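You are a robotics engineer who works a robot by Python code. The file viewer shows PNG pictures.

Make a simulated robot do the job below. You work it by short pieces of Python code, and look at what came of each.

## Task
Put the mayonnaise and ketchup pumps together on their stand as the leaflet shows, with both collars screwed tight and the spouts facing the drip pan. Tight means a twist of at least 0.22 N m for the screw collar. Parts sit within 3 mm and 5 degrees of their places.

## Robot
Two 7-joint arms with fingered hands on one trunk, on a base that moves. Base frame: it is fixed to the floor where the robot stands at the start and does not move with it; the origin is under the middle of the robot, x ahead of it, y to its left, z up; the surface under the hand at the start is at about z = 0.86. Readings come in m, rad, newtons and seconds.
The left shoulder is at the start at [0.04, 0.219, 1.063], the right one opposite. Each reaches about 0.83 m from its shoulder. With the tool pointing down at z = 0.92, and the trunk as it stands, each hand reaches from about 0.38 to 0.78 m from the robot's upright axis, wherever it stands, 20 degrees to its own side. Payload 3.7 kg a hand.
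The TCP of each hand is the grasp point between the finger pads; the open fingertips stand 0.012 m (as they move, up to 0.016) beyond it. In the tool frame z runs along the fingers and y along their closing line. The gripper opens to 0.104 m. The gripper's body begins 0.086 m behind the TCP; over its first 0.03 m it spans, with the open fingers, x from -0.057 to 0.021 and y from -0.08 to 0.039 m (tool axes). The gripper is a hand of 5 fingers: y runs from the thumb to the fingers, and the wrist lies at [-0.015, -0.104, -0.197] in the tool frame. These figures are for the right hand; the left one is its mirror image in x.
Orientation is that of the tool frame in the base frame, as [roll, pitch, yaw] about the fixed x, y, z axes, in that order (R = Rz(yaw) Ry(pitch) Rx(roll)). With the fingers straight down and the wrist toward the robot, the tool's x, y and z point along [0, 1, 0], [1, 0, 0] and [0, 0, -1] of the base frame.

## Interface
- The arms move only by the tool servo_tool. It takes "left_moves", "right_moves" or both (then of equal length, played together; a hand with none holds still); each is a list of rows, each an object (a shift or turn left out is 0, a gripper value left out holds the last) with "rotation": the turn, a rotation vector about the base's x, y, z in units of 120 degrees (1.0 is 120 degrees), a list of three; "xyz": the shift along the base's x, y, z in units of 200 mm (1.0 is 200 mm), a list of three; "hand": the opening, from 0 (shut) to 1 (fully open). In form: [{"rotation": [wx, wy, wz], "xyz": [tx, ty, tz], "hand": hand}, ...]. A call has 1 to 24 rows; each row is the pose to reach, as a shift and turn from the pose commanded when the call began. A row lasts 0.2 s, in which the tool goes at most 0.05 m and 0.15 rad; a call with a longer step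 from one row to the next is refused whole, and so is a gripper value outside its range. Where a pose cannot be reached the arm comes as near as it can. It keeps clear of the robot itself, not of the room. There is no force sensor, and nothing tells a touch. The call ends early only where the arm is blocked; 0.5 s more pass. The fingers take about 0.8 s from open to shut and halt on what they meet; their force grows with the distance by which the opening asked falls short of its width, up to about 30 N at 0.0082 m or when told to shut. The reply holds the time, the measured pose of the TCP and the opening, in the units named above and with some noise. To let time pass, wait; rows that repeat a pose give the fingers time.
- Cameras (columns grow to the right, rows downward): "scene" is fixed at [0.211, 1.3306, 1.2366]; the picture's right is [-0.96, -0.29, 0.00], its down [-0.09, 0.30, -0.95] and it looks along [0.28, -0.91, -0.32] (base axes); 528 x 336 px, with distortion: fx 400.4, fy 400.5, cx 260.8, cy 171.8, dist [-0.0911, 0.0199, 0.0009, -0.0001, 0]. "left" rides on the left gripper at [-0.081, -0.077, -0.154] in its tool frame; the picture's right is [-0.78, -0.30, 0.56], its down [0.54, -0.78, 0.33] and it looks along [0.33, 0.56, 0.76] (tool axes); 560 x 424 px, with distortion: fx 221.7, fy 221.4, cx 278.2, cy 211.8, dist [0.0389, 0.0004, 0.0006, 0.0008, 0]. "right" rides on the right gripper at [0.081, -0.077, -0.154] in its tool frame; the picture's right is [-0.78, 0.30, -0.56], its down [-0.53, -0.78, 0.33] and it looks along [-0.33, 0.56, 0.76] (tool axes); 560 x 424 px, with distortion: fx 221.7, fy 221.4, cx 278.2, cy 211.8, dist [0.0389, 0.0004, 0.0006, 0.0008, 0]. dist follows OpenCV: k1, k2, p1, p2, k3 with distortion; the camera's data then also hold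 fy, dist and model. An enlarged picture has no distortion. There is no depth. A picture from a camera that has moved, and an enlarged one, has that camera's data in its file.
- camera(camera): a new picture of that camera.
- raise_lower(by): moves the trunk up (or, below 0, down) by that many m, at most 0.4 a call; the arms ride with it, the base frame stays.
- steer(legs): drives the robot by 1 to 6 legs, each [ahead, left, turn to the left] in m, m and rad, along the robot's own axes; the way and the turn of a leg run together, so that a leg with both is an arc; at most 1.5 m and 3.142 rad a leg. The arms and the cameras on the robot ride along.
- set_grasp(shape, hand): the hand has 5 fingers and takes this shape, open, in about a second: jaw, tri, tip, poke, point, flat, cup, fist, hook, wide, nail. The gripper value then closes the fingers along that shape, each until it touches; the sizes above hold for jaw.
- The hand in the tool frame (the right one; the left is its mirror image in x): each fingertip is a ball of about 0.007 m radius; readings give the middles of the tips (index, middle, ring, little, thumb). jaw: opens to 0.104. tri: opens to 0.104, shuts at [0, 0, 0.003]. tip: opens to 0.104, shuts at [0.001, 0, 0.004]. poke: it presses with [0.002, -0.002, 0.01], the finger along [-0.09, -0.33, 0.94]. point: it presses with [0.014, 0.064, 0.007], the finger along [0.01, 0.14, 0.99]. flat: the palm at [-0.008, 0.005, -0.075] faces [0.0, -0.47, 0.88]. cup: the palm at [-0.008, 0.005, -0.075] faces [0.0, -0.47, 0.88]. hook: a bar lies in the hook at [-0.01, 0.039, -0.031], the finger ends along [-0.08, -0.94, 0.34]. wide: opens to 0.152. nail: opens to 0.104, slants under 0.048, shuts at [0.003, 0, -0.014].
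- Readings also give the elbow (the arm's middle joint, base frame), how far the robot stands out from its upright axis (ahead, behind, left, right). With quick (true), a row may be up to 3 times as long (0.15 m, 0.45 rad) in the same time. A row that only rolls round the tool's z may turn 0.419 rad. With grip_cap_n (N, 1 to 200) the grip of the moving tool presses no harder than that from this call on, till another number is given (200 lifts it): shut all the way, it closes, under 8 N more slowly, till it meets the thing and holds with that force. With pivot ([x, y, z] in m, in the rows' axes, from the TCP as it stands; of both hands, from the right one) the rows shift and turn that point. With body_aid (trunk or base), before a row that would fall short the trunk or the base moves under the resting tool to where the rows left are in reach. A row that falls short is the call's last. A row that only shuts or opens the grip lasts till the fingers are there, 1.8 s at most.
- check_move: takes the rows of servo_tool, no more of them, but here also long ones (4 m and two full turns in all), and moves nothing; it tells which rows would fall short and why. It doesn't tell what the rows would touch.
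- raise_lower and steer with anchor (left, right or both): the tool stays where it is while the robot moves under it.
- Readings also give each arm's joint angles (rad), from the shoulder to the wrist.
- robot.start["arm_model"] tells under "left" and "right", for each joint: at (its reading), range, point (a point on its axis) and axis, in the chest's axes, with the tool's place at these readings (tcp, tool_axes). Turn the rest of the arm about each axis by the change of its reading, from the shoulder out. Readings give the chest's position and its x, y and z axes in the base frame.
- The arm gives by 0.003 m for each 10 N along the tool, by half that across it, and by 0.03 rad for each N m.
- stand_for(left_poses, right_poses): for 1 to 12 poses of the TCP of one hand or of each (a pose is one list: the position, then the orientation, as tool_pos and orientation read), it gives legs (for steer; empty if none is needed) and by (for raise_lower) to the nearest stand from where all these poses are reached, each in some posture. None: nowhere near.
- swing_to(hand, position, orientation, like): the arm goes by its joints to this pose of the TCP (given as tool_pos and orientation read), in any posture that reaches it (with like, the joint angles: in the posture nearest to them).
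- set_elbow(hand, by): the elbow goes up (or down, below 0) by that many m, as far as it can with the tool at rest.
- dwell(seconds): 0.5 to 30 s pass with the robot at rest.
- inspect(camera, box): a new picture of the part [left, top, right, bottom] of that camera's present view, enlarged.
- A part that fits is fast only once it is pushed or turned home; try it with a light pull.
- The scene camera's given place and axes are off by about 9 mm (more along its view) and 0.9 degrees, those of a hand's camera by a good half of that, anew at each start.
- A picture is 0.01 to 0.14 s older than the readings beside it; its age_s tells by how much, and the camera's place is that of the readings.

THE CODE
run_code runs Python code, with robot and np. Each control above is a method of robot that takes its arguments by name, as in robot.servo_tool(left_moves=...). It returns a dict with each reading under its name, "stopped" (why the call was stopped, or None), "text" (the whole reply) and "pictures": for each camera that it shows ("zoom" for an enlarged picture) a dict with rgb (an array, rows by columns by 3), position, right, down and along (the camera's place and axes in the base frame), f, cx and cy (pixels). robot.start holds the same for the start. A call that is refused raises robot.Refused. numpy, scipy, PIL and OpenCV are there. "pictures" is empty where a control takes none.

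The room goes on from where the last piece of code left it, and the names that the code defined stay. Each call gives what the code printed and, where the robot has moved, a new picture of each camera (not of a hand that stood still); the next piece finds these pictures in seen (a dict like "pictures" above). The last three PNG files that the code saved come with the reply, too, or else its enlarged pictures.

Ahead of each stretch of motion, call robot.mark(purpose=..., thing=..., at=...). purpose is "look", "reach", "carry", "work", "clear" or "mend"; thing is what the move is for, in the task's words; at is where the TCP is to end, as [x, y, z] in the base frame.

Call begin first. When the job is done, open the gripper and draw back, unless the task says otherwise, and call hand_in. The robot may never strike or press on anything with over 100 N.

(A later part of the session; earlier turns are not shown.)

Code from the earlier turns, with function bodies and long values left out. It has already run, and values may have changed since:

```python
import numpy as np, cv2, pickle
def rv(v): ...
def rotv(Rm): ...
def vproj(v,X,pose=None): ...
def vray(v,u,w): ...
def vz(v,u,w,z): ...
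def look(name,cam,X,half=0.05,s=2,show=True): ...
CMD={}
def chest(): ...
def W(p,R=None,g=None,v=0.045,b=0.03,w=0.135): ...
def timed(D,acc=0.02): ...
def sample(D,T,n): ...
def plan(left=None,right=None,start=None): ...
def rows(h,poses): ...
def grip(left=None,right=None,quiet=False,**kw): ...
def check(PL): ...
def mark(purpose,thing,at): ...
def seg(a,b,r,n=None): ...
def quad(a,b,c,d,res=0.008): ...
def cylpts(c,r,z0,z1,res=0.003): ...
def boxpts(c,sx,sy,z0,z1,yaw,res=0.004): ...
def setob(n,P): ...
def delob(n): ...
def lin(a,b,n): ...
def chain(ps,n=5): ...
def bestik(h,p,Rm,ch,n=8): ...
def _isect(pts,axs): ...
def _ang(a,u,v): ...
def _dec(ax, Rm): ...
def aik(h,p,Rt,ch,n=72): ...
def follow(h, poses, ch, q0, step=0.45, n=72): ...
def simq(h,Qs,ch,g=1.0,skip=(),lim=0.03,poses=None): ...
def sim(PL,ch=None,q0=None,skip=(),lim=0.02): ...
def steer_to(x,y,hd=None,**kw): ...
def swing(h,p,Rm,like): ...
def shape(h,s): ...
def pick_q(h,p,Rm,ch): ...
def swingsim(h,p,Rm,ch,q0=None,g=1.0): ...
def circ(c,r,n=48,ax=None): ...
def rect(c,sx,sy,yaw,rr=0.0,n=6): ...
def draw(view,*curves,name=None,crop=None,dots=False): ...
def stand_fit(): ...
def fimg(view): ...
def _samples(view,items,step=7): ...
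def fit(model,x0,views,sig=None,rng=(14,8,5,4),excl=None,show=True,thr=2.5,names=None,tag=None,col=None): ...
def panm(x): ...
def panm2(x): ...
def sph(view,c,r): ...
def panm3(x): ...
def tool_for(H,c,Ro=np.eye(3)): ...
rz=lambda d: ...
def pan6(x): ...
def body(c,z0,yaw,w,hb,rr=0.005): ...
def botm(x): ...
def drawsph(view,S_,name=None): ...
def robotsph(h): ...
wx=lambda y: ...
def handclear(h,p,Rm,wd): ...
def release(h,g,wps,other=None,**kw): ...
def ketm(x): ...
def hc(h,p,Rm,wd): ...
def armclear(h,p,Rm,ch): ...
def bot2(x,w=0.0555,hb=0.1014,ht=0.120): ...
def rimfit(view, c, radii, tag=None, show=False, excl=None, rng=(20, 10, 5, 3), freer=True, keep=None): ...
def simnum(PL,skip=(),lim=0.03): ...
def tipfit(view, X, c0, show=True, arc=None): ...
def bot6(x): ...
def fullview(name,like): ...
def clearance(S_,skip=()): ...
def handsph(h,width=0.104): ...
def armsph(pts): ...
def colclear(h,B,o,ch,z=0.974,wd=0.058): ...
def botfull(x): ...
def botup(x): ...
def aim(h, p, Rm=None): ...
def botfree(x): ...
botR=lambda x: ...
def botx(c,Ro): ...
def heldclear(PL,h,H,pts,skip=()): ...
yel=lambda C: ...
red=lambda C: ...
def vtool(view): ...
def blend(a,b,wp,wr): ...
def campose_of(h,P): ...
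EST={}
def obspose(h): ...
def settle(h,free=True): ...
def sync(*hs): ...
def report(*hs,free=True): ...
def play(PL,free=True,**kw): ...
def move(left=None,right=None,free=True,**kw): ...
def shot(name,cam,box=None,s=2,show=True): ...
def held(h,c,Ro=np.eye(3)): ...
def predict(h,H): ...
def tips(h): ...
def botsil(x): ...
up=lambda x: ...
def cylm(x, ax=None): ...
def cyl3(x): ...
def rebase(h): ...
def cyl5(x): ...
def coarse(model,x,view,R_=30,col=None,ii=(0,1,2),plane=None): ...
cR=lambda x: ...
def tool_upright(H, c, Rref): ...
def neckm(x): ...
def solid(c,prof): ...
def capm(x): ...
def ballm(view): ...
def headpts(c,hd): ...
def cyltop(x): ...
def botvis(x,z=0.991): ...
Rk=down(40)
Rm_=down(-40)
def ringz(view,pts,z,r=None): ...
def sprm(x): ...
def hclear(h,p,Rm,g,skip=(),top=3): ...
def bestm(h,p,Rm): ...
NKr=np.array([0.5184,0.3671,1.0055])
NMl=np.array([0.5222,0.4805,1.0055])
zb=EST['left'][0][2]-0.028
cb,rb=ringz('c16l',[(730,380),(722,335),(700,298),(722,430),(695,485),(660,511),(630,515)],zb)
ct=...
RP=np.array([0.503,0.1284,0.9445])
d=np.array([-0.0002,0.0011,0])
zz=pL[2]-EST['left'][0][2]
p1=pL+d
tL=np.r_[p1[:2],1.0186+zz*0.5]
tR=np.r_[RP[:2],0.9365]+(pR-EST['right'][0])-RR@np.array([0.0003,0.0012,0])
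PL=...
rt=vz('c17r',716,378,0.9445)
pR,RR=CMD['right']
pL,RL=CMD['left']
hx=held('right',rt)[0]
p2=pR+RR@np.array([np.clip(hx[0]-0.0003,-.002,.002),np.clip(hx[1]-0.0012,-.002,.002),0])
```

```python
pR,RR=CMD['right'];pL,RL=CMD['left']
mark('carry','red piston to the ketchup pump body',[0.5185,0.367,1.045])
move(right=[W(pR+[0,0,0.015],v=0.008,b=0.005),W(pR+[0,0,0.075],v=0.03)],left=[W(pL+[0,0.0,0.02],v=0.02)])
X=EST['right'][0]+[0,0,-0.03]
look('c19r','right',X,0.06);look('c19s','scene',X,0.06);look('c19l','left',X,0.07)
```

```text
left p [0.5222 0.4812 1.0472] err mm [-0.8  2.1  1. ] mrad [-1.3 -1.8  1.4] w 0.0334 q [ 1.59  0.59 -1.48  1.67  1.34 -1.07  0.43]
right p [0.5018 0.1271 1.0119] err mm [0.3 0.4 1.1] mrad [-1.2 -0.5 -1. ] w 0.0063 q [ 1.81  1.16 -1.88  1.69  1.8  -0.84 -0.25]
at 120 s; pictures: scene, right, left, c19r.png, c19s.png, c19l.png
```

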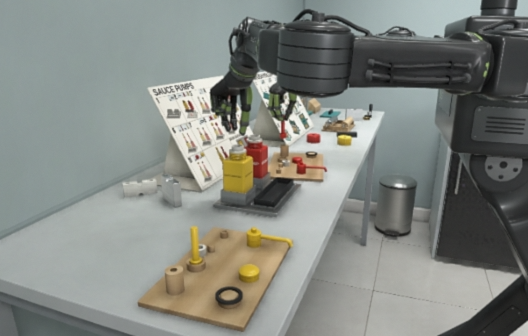

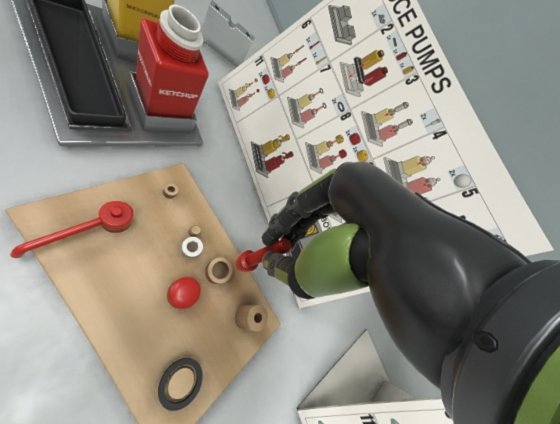

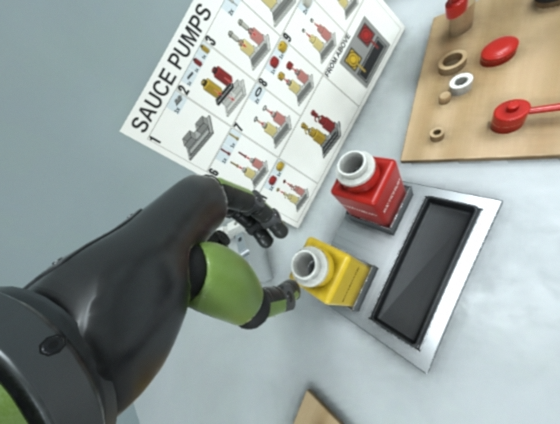

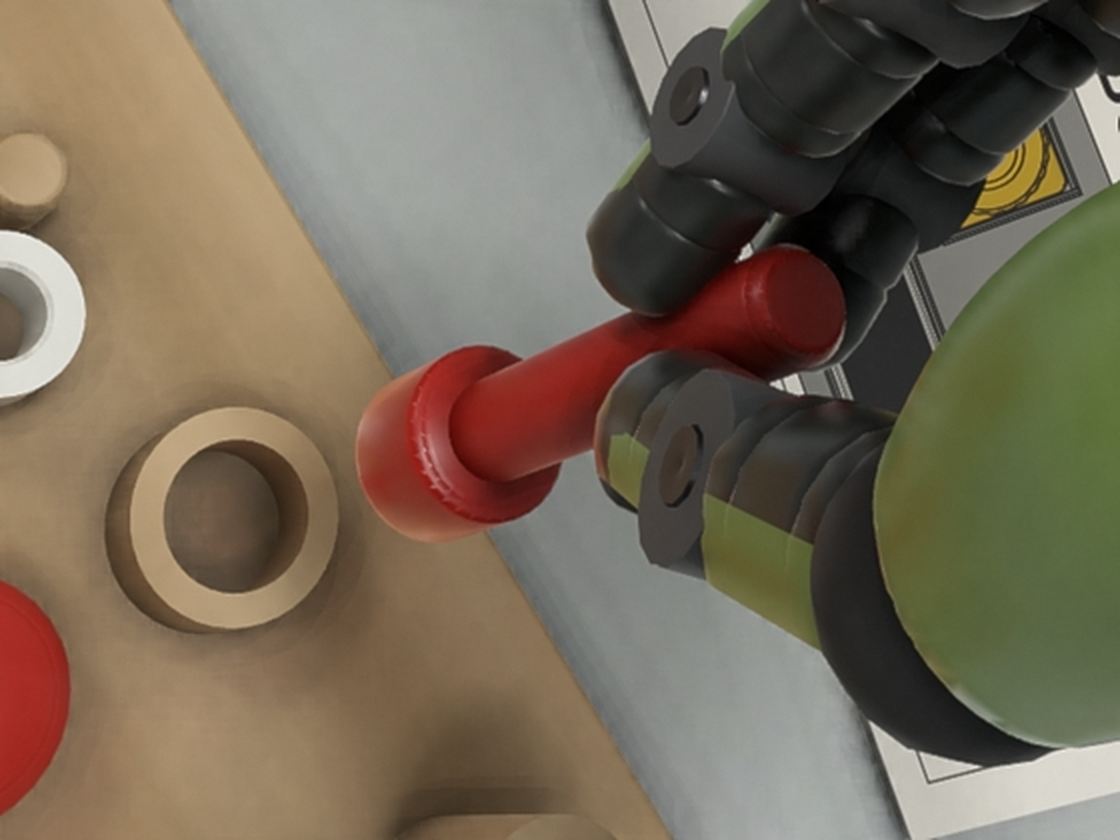

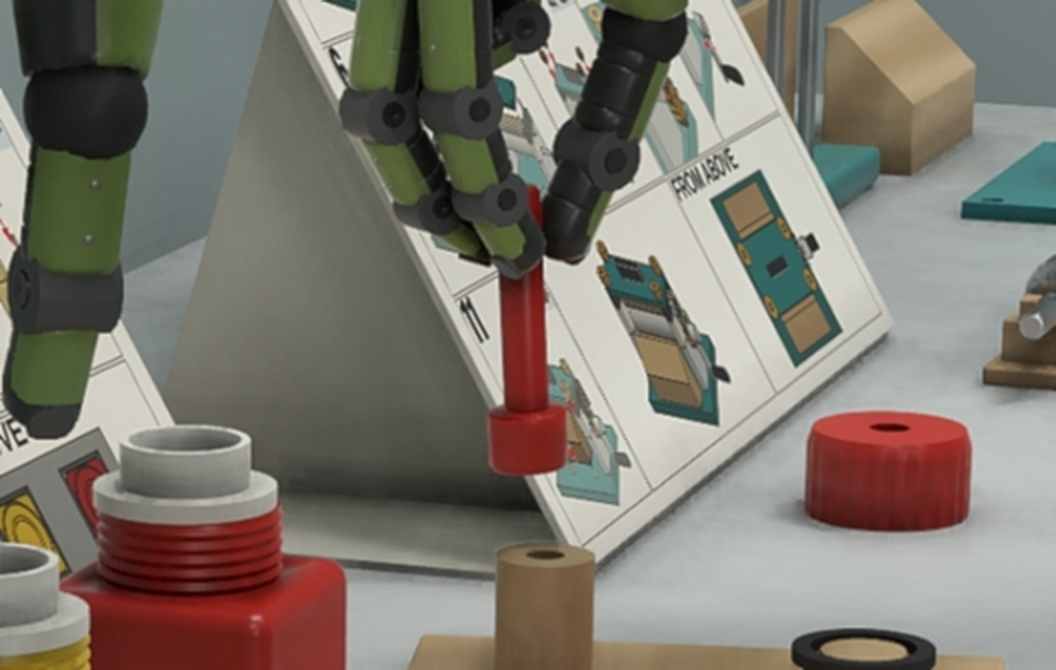

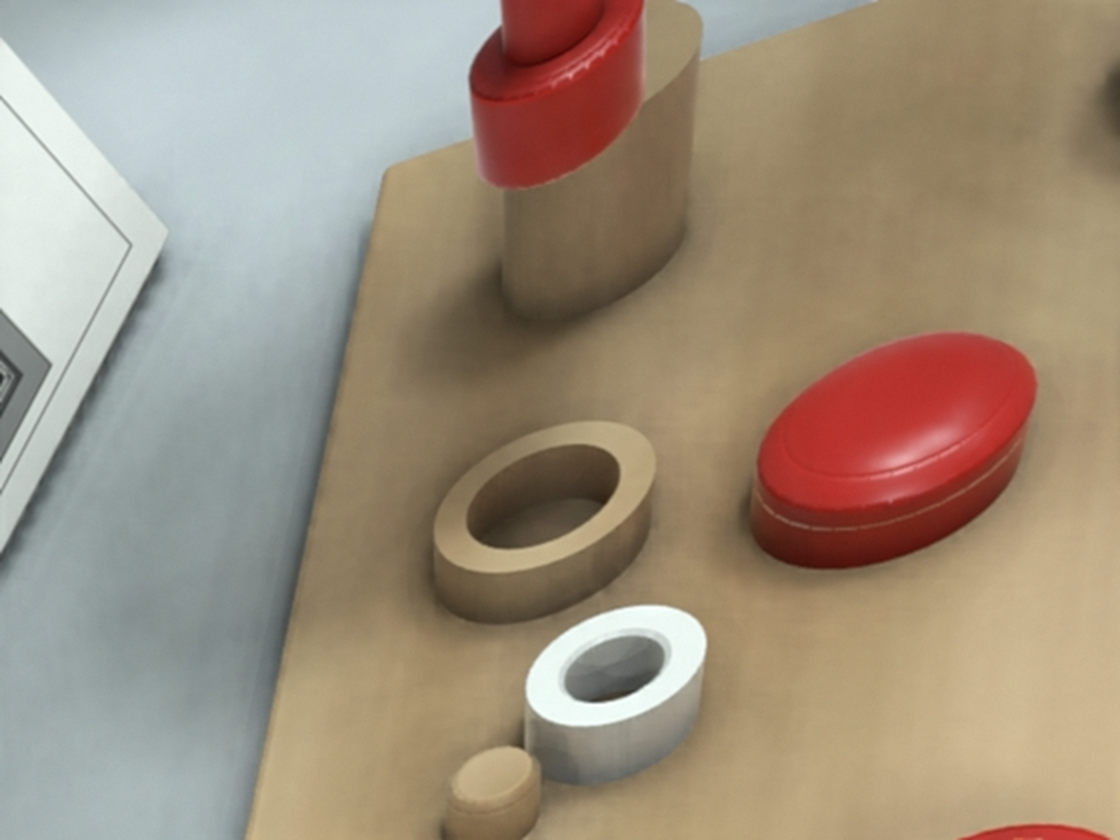

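```python
PD=dict(L=0.0745,hh=0.015,rh=0.010,rr=0.0056)
from matplotlib.path import Path as _P
```

```text
Traceback (most recent call last):
  File "code133", line 3, in <module>
    from matplotlib.path import Path as _P
ModuleNotFoundError: No module named 'matplotlib'
at 120 s; pictures: none, as the robot has not moved
```

```python
PD=dict(L=0.0745,hh=0.015,rh=0.010,rr=0.0056)
def inhull(view,P,u,m=2):
    uv=vproj(view,P).astype(np.float32);h=cv2.convexHull(uv);return cv2.pointPolygonTest(h,(float(u[0]),float(u[1])),True)>-m
def pist(x,dims=None):
    D=dict(PD);
    if len(x)>5: D.update(L=x[5],hh=x[6],rh=x[7],rr=x[8])
    Rm=rv([x[3],x[4],0]);c=np.array(x[:3])
    f=lambda z,r:circ([0,0,z],r,32)@Rm.T+c
    Hd=np.vstack([f(0,D['rh']-0.0006),f(0.0008,D['rh']),f(D['hh']-0.0008,D['rh']),f(D['hh'],D['rh']-0.0006)])
    Rd=np.vstack([f(D['hh'],D['rr']),f(D['L']-0.001,D['rr']),f(D['L'],D['rr']-0.0008)])
    kh=lambda v,P,u,n:not inhull(v,Rd,u)
    def kr(v,P,u,n):
        z=(Rm.T@(P-c))[2]
        return (not inhull(v,Hd,u)) and (z<0.045 or z>D['L']-0.004 or not x_held[0])
    return [('hull',Hd,dict(keep=kh)),('hull',Rd,dict(keep=kr))]
x_held=[True]
x0=[0.5025,0.128,0.8705+0.0755,0,0.04,0.0745,0.015,0.010,0.0056]
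x0=coarse(pist,x0,'c19r',col=red)
xp=fit(pist,x0,['c19r','c19s','c19l'],sig=[.004,.004,.003,.05,.05,.002,.002,.001,.001],rng=(20,12,8,5,4),col=red,tag='pist')
```

```text
pist [ 0.5001  0.1265  0.9479 -0.0335  0.0821  0.0749  0.0173  0.0102  0.0056] sd [0.0001 0.0001 0.0001 0.0016 0.005  0.0003 0.0003 0.0001 0.0001] n [98, 61, 43] inl 0.74
at 120 s; pictures: pist.png
```

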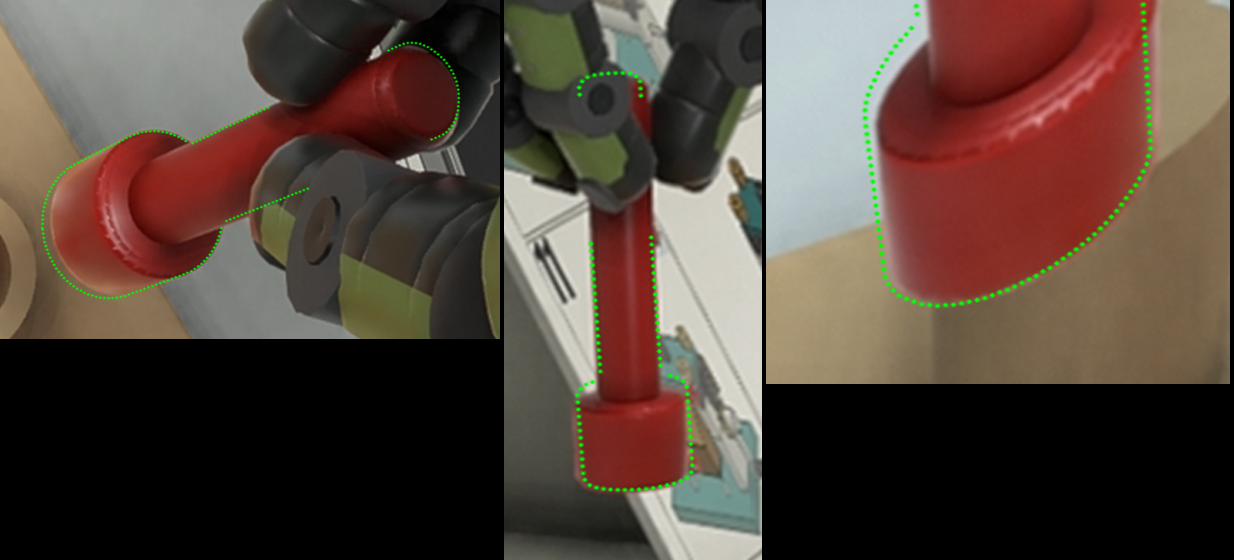

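```python
def fitn(model,x0,views,sig,so=0.0015,**kw):
    n=len(x0);ot=views[1:]
    def m2(y):
        out=[]
        for k,v in enumerate(views):
            x=np.array(y[:n])
            if k: x[:3]+=y[n+3*(k-1):n+3*k]
            for it in model(x):
                o=dict(it[2]) if len(it)>2 else {}
                if 'views' in o and v not in o['views']: o['views']=[]
                else: o['views']=[v]
                out.append((it[0],it[1],o))
        return out
    y=fit(m2,np.r_[x0,np.zeros(3*len(ot))],views,sig=list(sig)+[so]*(3*len(ot)),**kw)
    return y[:n]
x1=np.array([0.5005,0.127,0.947,-0.03,0.06,0.0745,0.015,0.0102,0.0056])
xp=fitn(pist,x1,['c19r','c19s','c19l'],sig=[.003,.003,.0015,.05,.05,.001,.002,.001,.001],rng=(14,10,6,4),col=red,tag='pist')
```

```text
pist [ 0.5013  0.1265  0.9489 -0.0347  0.0571  0.0744  0.015   0.0101  0.0056 -0.0003 -0.0001 -0.0013 -0.0014 -0.0007 -0.0014] sd [0.0004 0.0001 0.0008 0.0016 0.0044 0.0003 0.0002 0.0001 0.0001 0.0005 0.0014 0.0008 0.0004 0.0012 0.0009] n [114, 65, 63] inl 0.90
at 120 s; pictures: pist.png
```

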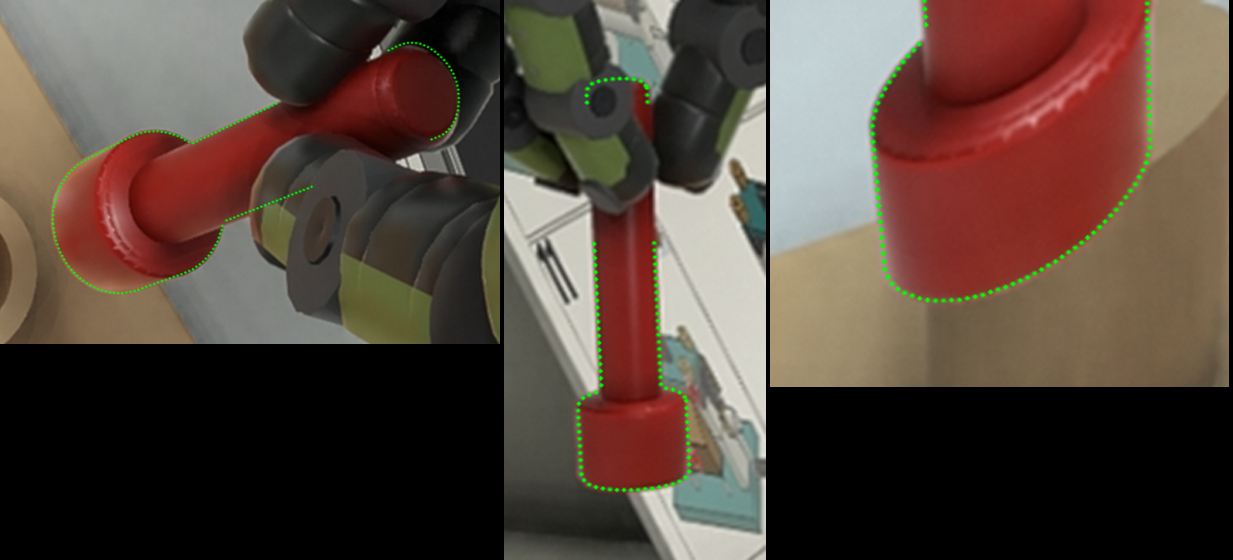

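```python
PD.update(L=0.0744,hh=0.015,rh=0.0101,rr=0.0056)
HP=held('right',xp[:3]+[-0.0004,0,-0.0006],rv([xp[3],xp[4],0]));print(HP[0],rotv(HP[1]))
delob('rrod')
pR,RR=CMD['right'];pL,RL=CMD['left']
tR,RtR=tool_upright(HP,NKr+[0,0,0.012],Rk);print(tR,RtR@HP[1][:,2])
YP=np.array([0.4845,0.7895,0.9445])
wr=[W(pR+[0,0.03,0.07],v=0.04,b=0.03),W(tR+[0,-0.03,0.015],RtR,b=0.02),W(tR+[0,0,0.008],b=0.008,v=0.03),W(tR,v=0.02)]
wl=[W([0.49,0.72,1.03],Rm_,g=0.3,b=0.05),W([YP[0],YP[1],0.99],Rm_,b=0.015),W([YP[0],YP[1],0.965],v=0.02)]
PL=plan(left=wl,right=wr);sim(PL);heldclear(PL,'right',HP,[[0,0,0.03,0.006],[0,0,0.045,0.006],[0,0,0.058,0.012]])
```

```text
[ 0.0002 -0.001   0.0635] [-1.3123 -2.811  -0.0844]
[0.5157 0.3655 1.081 ] [0. 0. 1.]
left 10 rows margin 0.74 q [ 0.98  1.22 -0.95  1.6   1.65 -1.04 -0.46] {('hand', 'yrod'): (0.015, 9)}
right 10 rows margin 0.74 q [ 1.66  0.65 -1.47  1.75  1.34 -1.06  0.47] {}
  arm-arm 0.272 at 0
right held {}
at 120 s; pictures: none, as the robot has not moved
```

```python
play(PL)
look('c20r','right',NKr+[0,0,0.03],0.055);look('c20l','left',YP+[0,0,-0.03],0.06);look('c20s','scene',NKr+[0,0,0.03],0.06)
```

```text
left p [0.4846 0.7898 0.9657] err mm [0.4 0.8 1.8] mrad [-1.9 -2.4 -0.1] w 0.0302 q [ 1.34  1.26 -1.42  1.6   1.78 -0.9  -0.48]
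right p [0.5158 0.3655 1.0812] err mm [ 0.5 -0.   0.6] mrad [-0.1  2.5  0.1] w 0.0064 q [ 1.94  0.65 -1.87  1.75  1.51 -0.81  0.51]
at 124 s; pictures: scene, right, left, c20r.png, c20l.png, c20s.png
```

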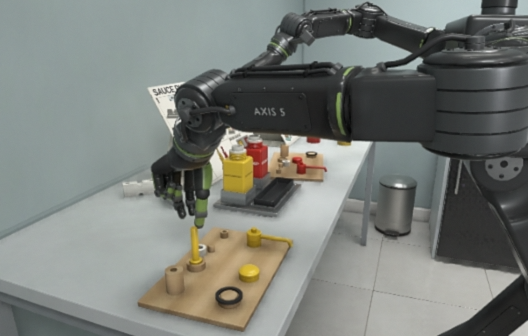

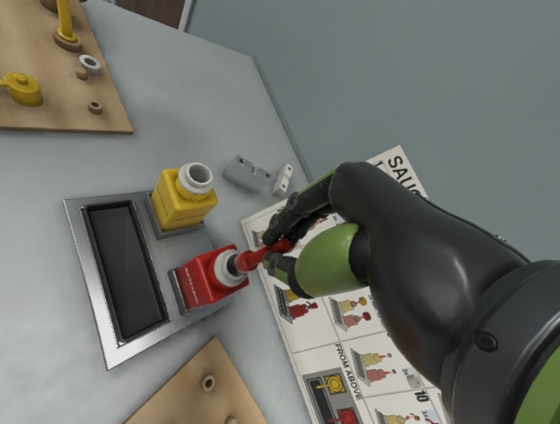

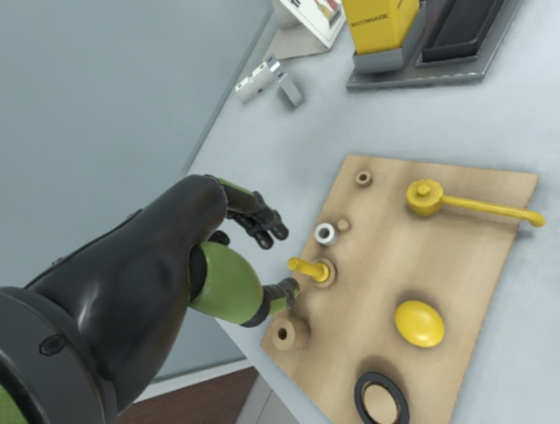

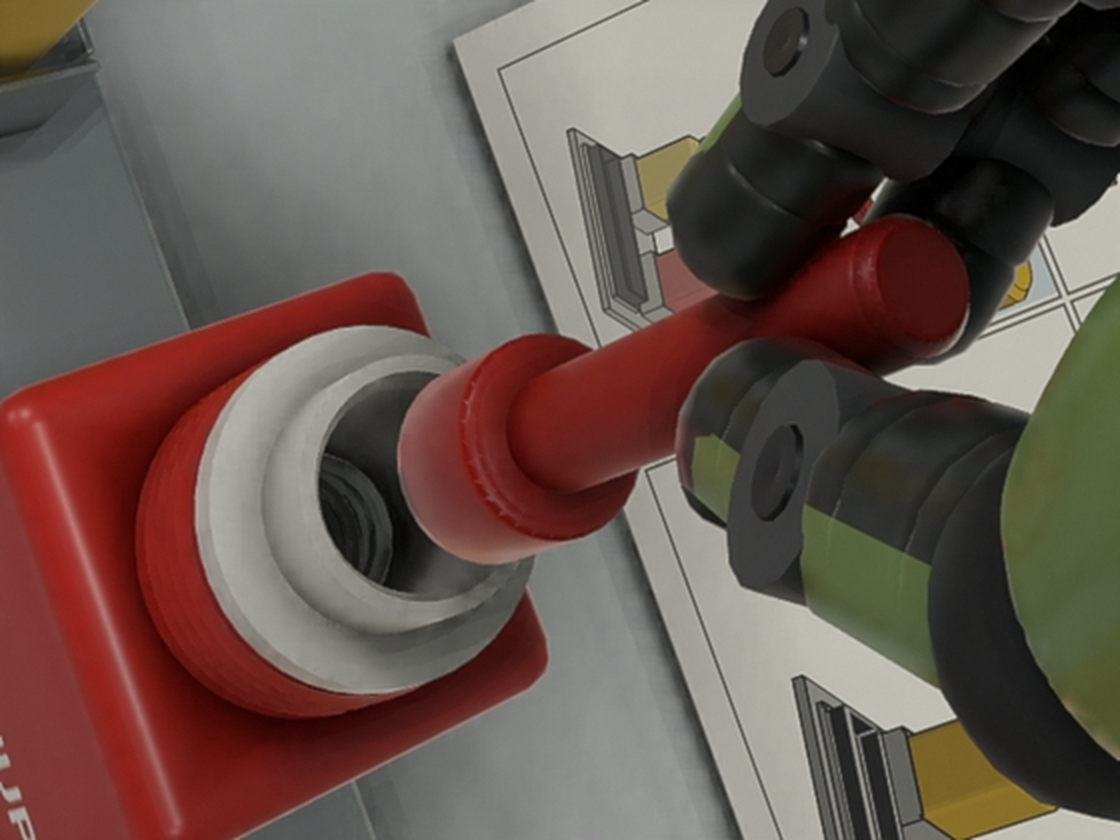

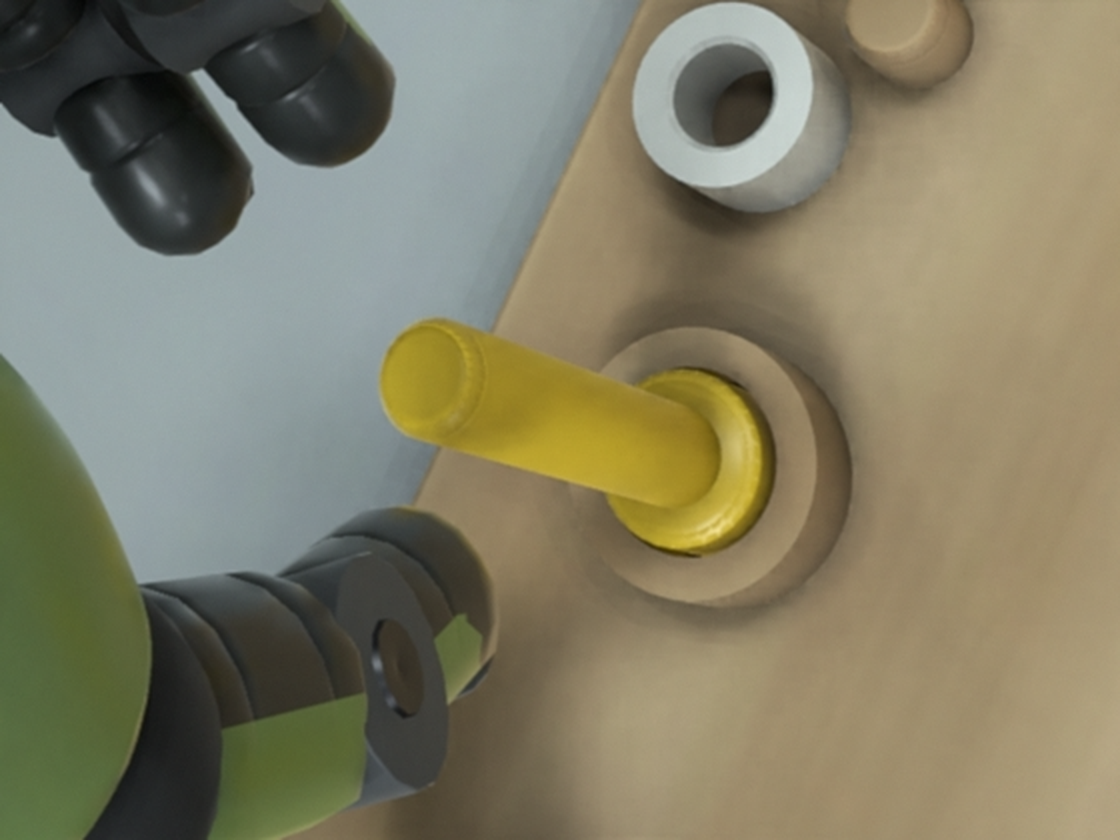

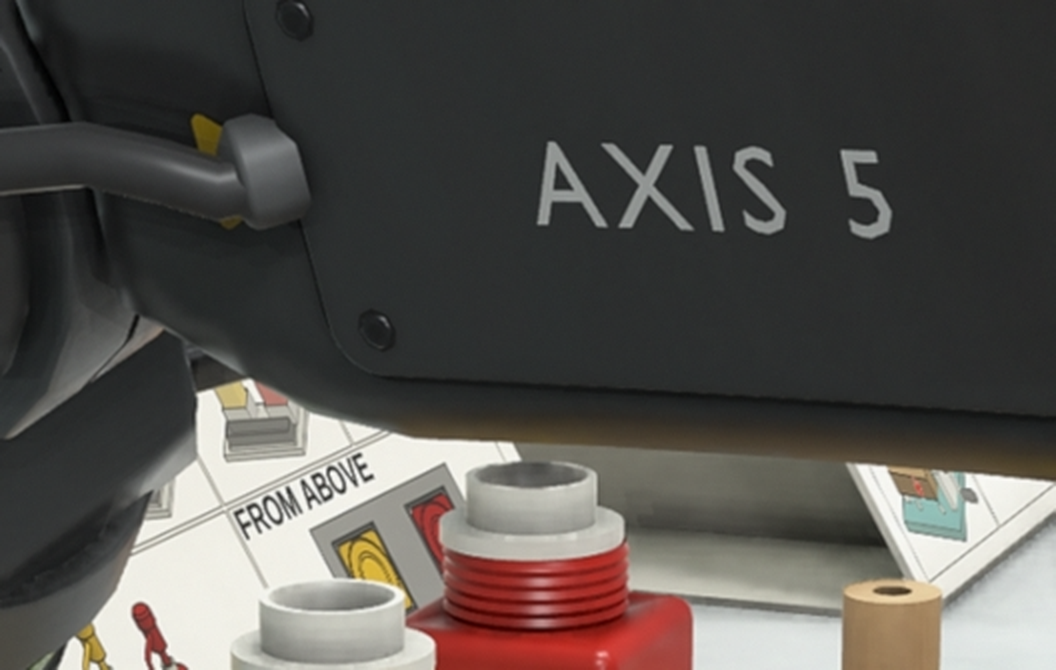

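```python
pb,Rb=predict('right',HP);ax=Rb[:,2];x0=np.r_[pb,-ax[1],ax[0]];print(x0)
xq=fit(pist,x0,['c20r'],sig=[.002,.002,.0002,.02,.02],rng=(10,6,4),col=red,tag='pist')
c,r=ringz('c20r',[(318,480),(330,425),(362,385),(410,370),(328,530),(360,577),(410,600),(460,595)],1.0055)
c2,r2=ringz('c20r',[(370,326),(290,350),(230,420),(208,510),(225,590),(285,660),(375,684),(460,660)],0.995)
x_held[0]=False
look('c20s2','scene',YP+[0,0,-0.03],0.05,show=False)
xy=fitn(pist,coarse(pist,[YP[0],YP[1],0.871,0,0],'c20l',col=yel,plane=0.871),['c20l','c20s2'],sig=[.003,.003,.001,.01,.01],rng=(14,10,6,4),col=yel,tag='ypist')
x_held[0]=True
```

```text
[ 0.5185  0.3671  1.0178 -0.0001  0.0019]
pist [0.5185 0.3671 1.0178 0.0003 0.0148] sd [0.0001 0.0001 0.0002 0.0014 0.0025] n [139] inl 0.55
ring [0.5187 0.3677] r 0.0125 res mm [-0.1  -0.02  0.17 -0.08 -0.07  0.13  0.02 -0.04]
ring [0.5181 0.3678] r 0.0197 res mm [ 0.3  -0.08 -0.42 -0.04  0.32  0.28 -0.27 -0.07]
ypist [ 0.4824  0.7892  0.8719 -0.0035 -0.0056  0.0016  0.0019 -0.0007] sd [0.0004 0.0001 0.0007 0.0016 0.0019 0.0006 0.0011 0.0008] n [117, 137] inl 0.58
at 124 s; pictures: pist.png, ypist.png
```

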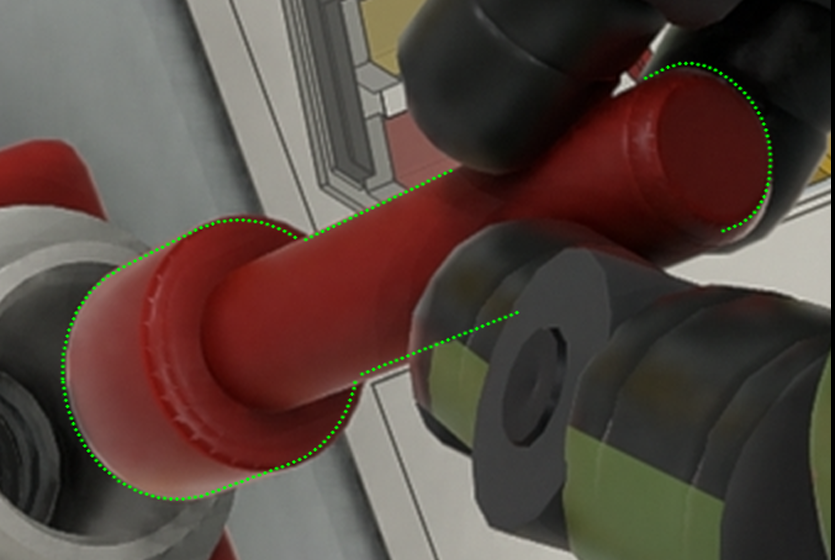

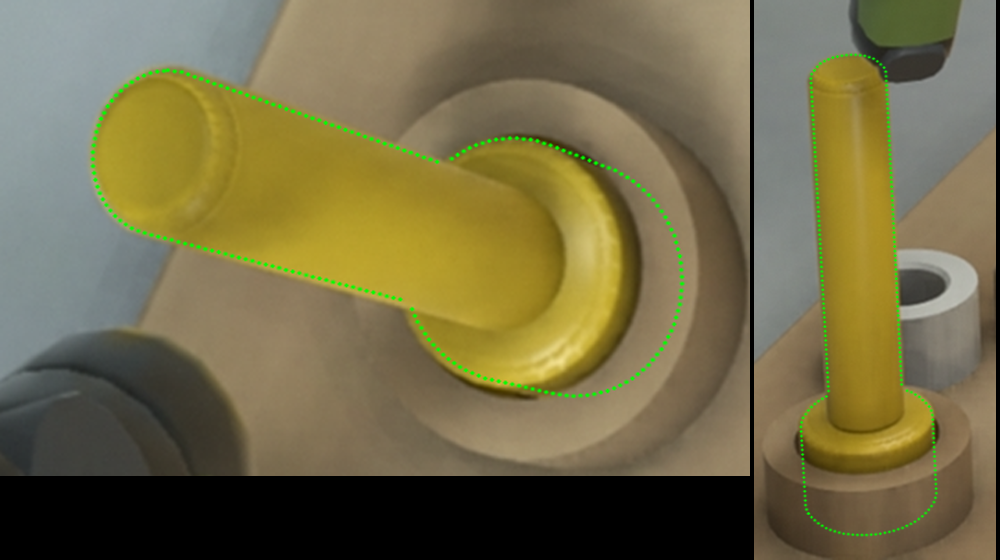

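```python
pR,RR=CMD['right'];pL,RL=CMD['left']
YP=np.array([0.4828,0.7893,0.9455])
d=np.array([0.0,0.0006,0]);p1=pR+d;tR=p1+[0,0,0.998-1.0178]
tL=np.r_[YP[:2],0.937]+(pL-EST['left'][0])-RL@np.array([0.0,0.0022,0])
PL=plan(right=[W(p1+[0,0,-0.007],v=0.006,b=0.002),W(tR,v=0.005)],left=[W(tL+[0,0,0.016],v=0.02,b=0.008),W(tL,v=0.012,g=0.25)]);sim(PL)
mark('carry','red piston into the ketchup pump body',tR+[0,0,-0.022])
play(PL)
look('c21r','right',NKr+[0,0,0.02],0.055);look('c21l','left',YP+[0,0,-0.03],0.06)
```

```text
left 4 rows margin 0.91 q [ 1.14  1.25 -1.26  1.59  1.73 -0.87 -0.5 ] {('hand', 'yrod'): (0.004, 3)}
right 4 rows margin 0.75 q [ 1.79  0.66 -1.73  1.77  1.39 -0.88  0.53] {}
  arm-arm 0.328 at 3
left p [0.4811 0.7909 0.9364] err mm [ 0.4  1.2 -0.1] mrad [-3.1 -2.3  0.7] w 0.027 q [ 1.27  1.26 -1.43  1.59  1.78 -0.83 -0.51]
right p [0.5159 0.3656 1.0608] err mm [ 0.4 -1.3 -0.9] mrad [-1.   2.6  1.1] w 0.006 q [ 1.9   0.65 -1.88  1.76  1.46 -0.78  0.54]
at 125 s; pictures: scene, right, left, c21r.png, c21l.png
```

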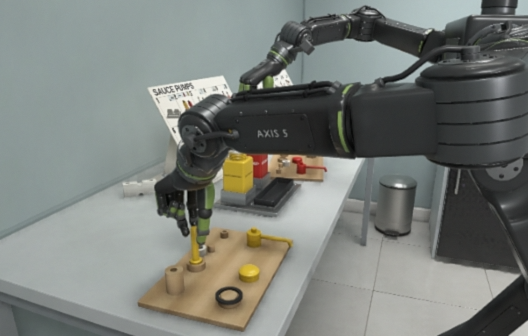

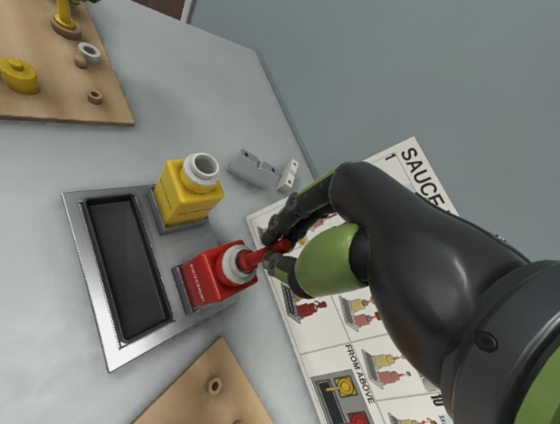

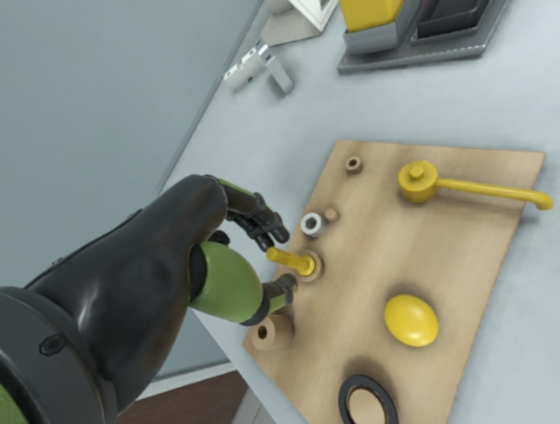

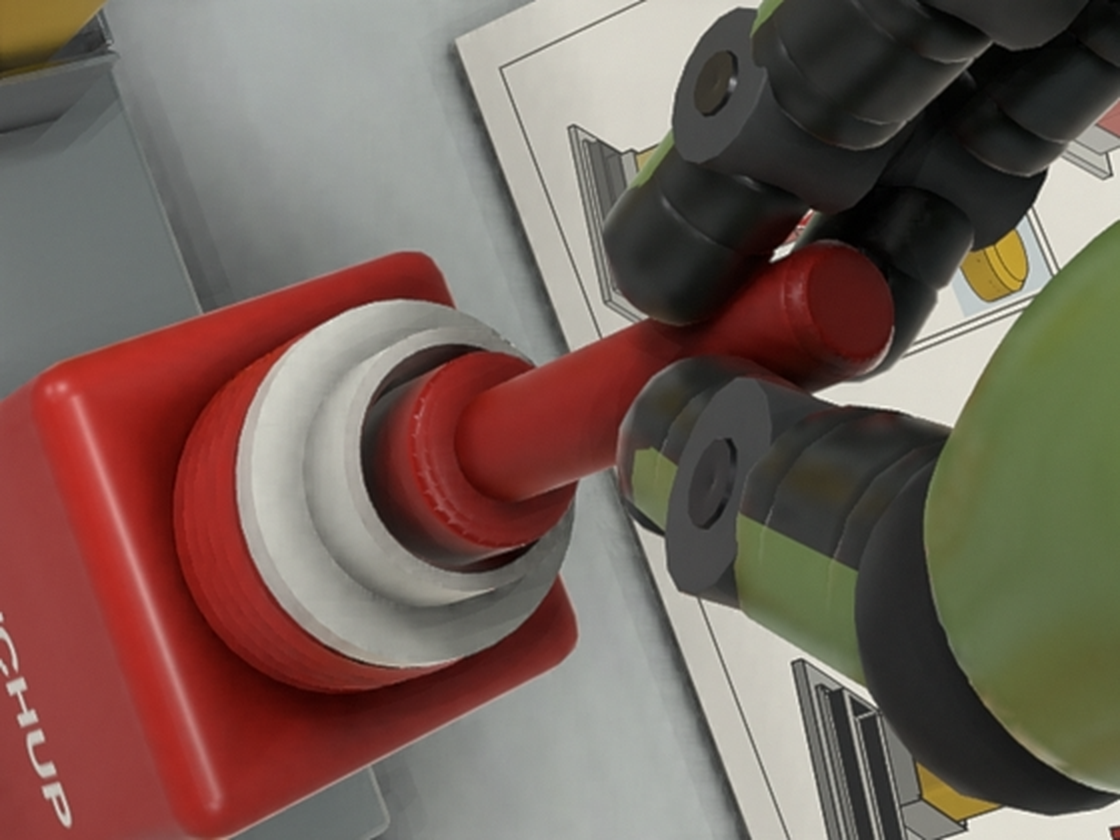

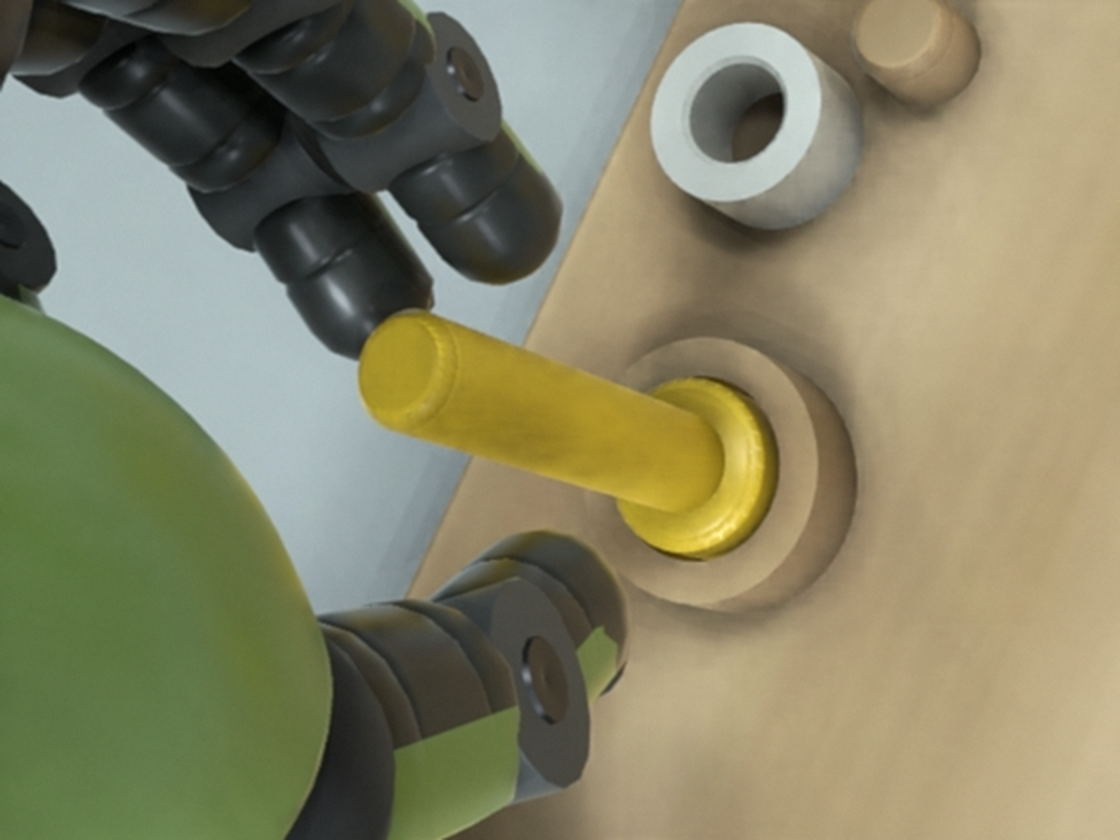

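```python
rt=vz('c21l',400,371,0.9455);hx=held('left',rt)[0];print(rt,hx);tips('left')
pR,RR=CMD['right'];pL,RL=CMD['left']
p2=pL+RL@np.array([np.clip(hx[0]-0.0,-.0015,.0015),np.clip(hx[1]-0.0015,-.0015,.0015),0])
rr=[(pR+[0,0,z],RR,0) for z in (-0.004,-0.010,-0.016,-0.020,-0.0222)]
ll=[(p2,RL,g) for g in (0.19,0.12,0.05,0,0)]
play({'left':ll,'right':rr},grip_cap_n=8)
look('c22r','right',NKr+[0,0,0.01],0.055);look('c22l','left',YP+[0,0,-0.03],0.06);look('c22s','scene',YP+[0,0,-0.03],0.05)
```

```text
[0.4831 0.7895 0.9455] [ 0.0001  0.0024 -0.0091]
left tips tool [[-0.0088, 0.0195, 0.0044], [0.0097, 0.0204, 0.0044], [0.0009, -0.0212, 0.0018]]
left p [0.4817 0.7902 0.937 ] err mm [-0.3  0.3  1.5] mrad [-2.6 -3.   1.5] w 0.004 q [ 1.27  1.26 -1.43  1.59  1.78 -0.83 -0.51]
right p [0.5161 0.3663 1.0422] err mm [0.4 0.4 3.3] mrad [ 2.  -0.6 -0.8] w 0.0061 q [ 1.88  0.64 -1.92  1.77  1.4  -0.73  0.57]
at 126 s; pictures: scene, right, left, c22r.png, c22l.png, c22s.png
```

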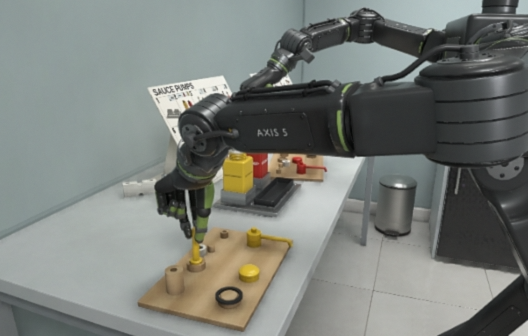

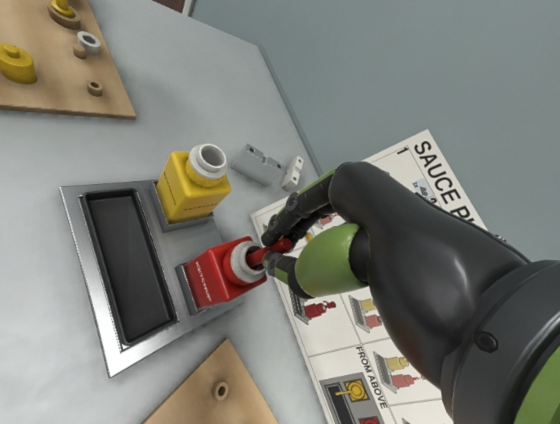

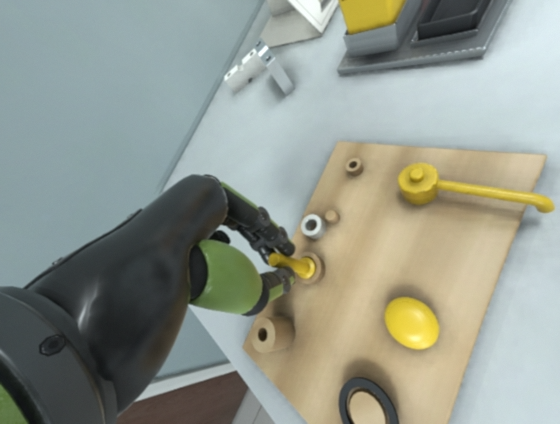

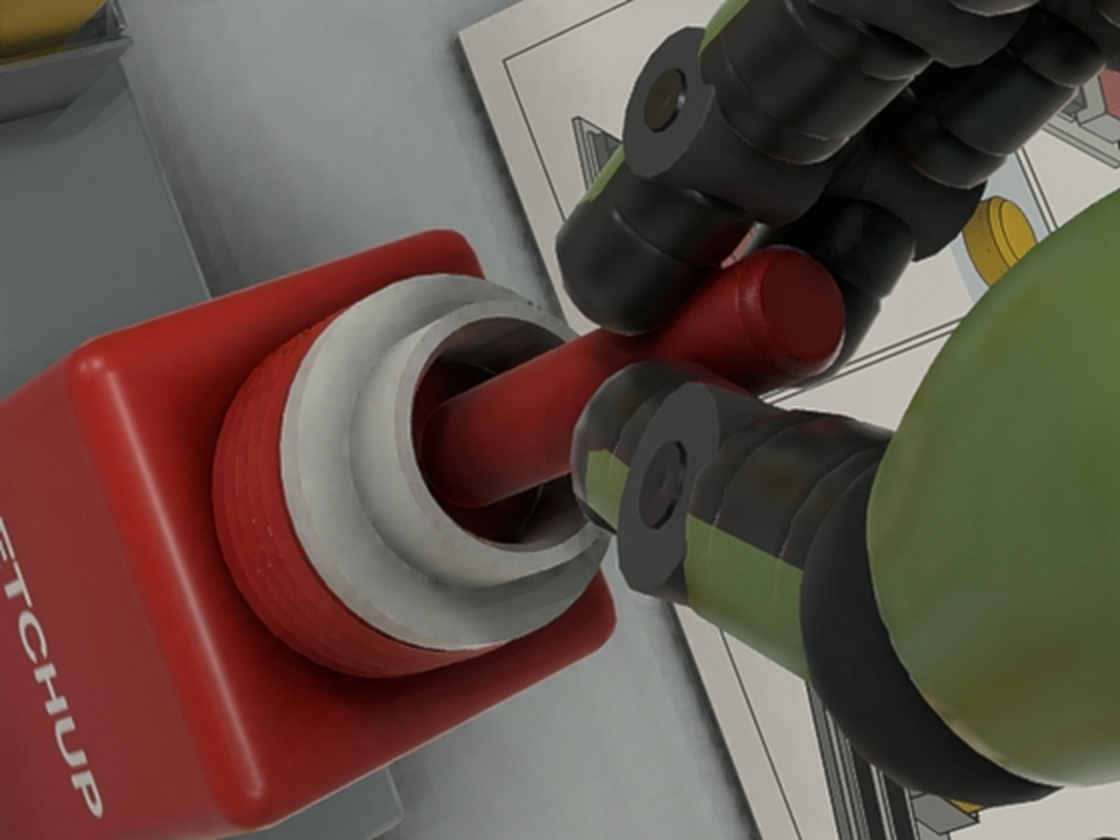

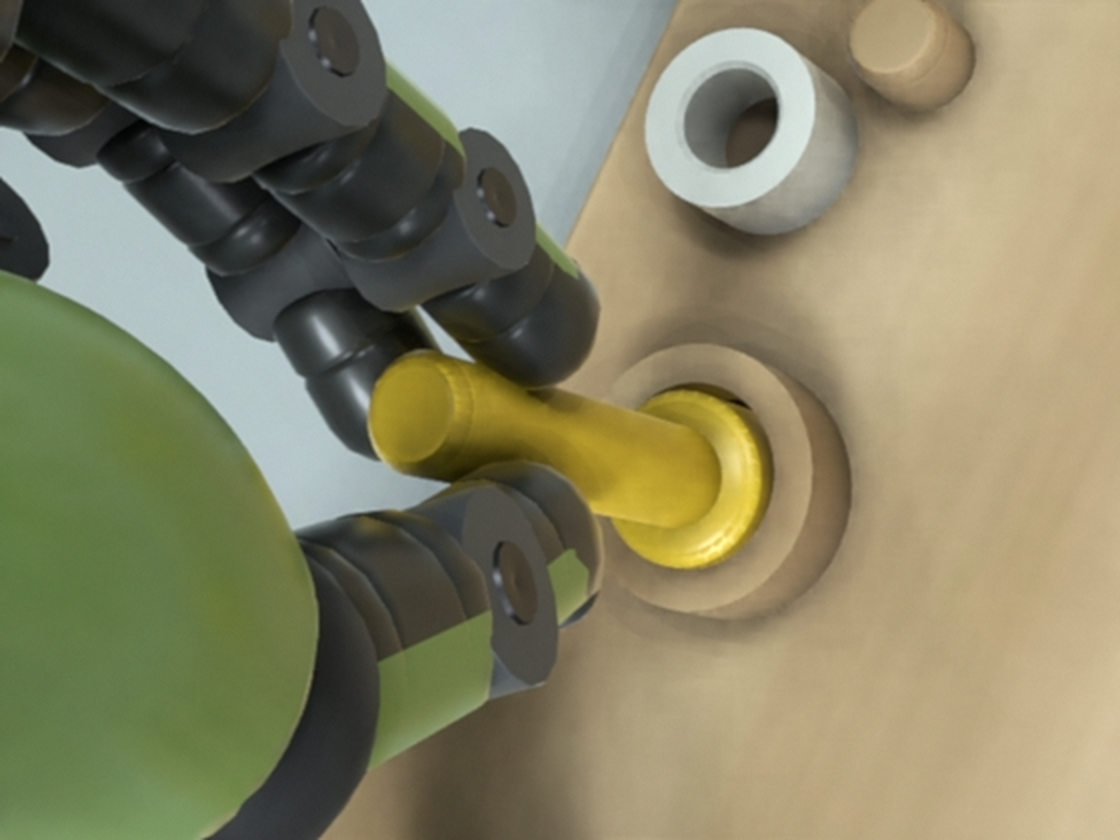

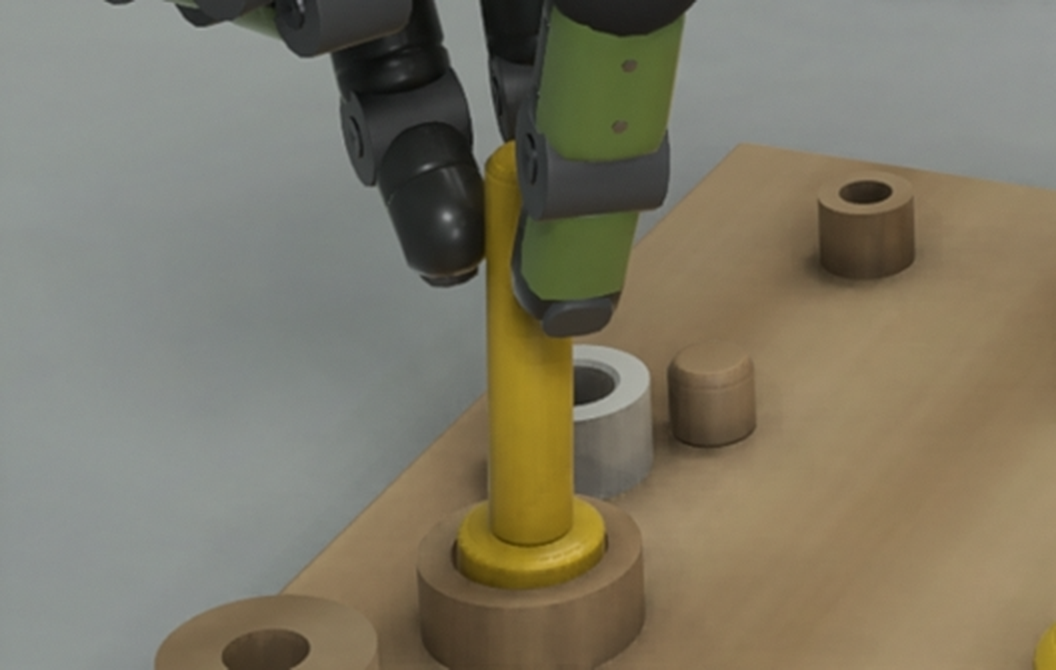

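```python
pR,RR=CMD['right'];pL,RL=CMD['left']
mark('clear','red piston',pR+[0,0,0.04])
rr=[(pR+[0,0,0.002],RR,0.0),(pR+[0,0,0.0025],RR,0.14),(pR+[0,0,0.003],RR,0.28),(pR+[0,0,0.006],RR,0.3),(pR+[0,0,0.018],RR,0.3),(pR+[0,0,0.032],RR,0.3),(pR+[0,0,0.038],RR,0.3)]
ll=[(pL+[0,0,z],RL,0) for z in (0.003,0.009,0.017,0.033,0.052,0.068,0.075)]
play({'left':ll,'right':rr})
X=EST['left'][0]+[0,0,-0.03]
look('c23r','right',NKr+[0,0,0.015],0.055);look('c23l','left',X,0.06);look('c23s','scene',X,0.06)
```

```text
left p [0.4816 0.79   1.0118] err mm [-0.4 -0.2  0.7] mrad [-3.4 -1.6  0.8] w 0.0014 q [ 1.39  1.28 -1.34  1.62  1.78 -1.02 -0.43]
right p [0.5161 0.3661 1.0764] err mm [ 1.   0.2 -1.2] mrad [-0.   0.7 -0.5] w 0.0324 q [ 1.92  0.64 -1.87  1.76  1.49 -0.8   0.52]
at 128 s; pictures: scene, right, left, c23r.png, c23l.png, c23s.png
```

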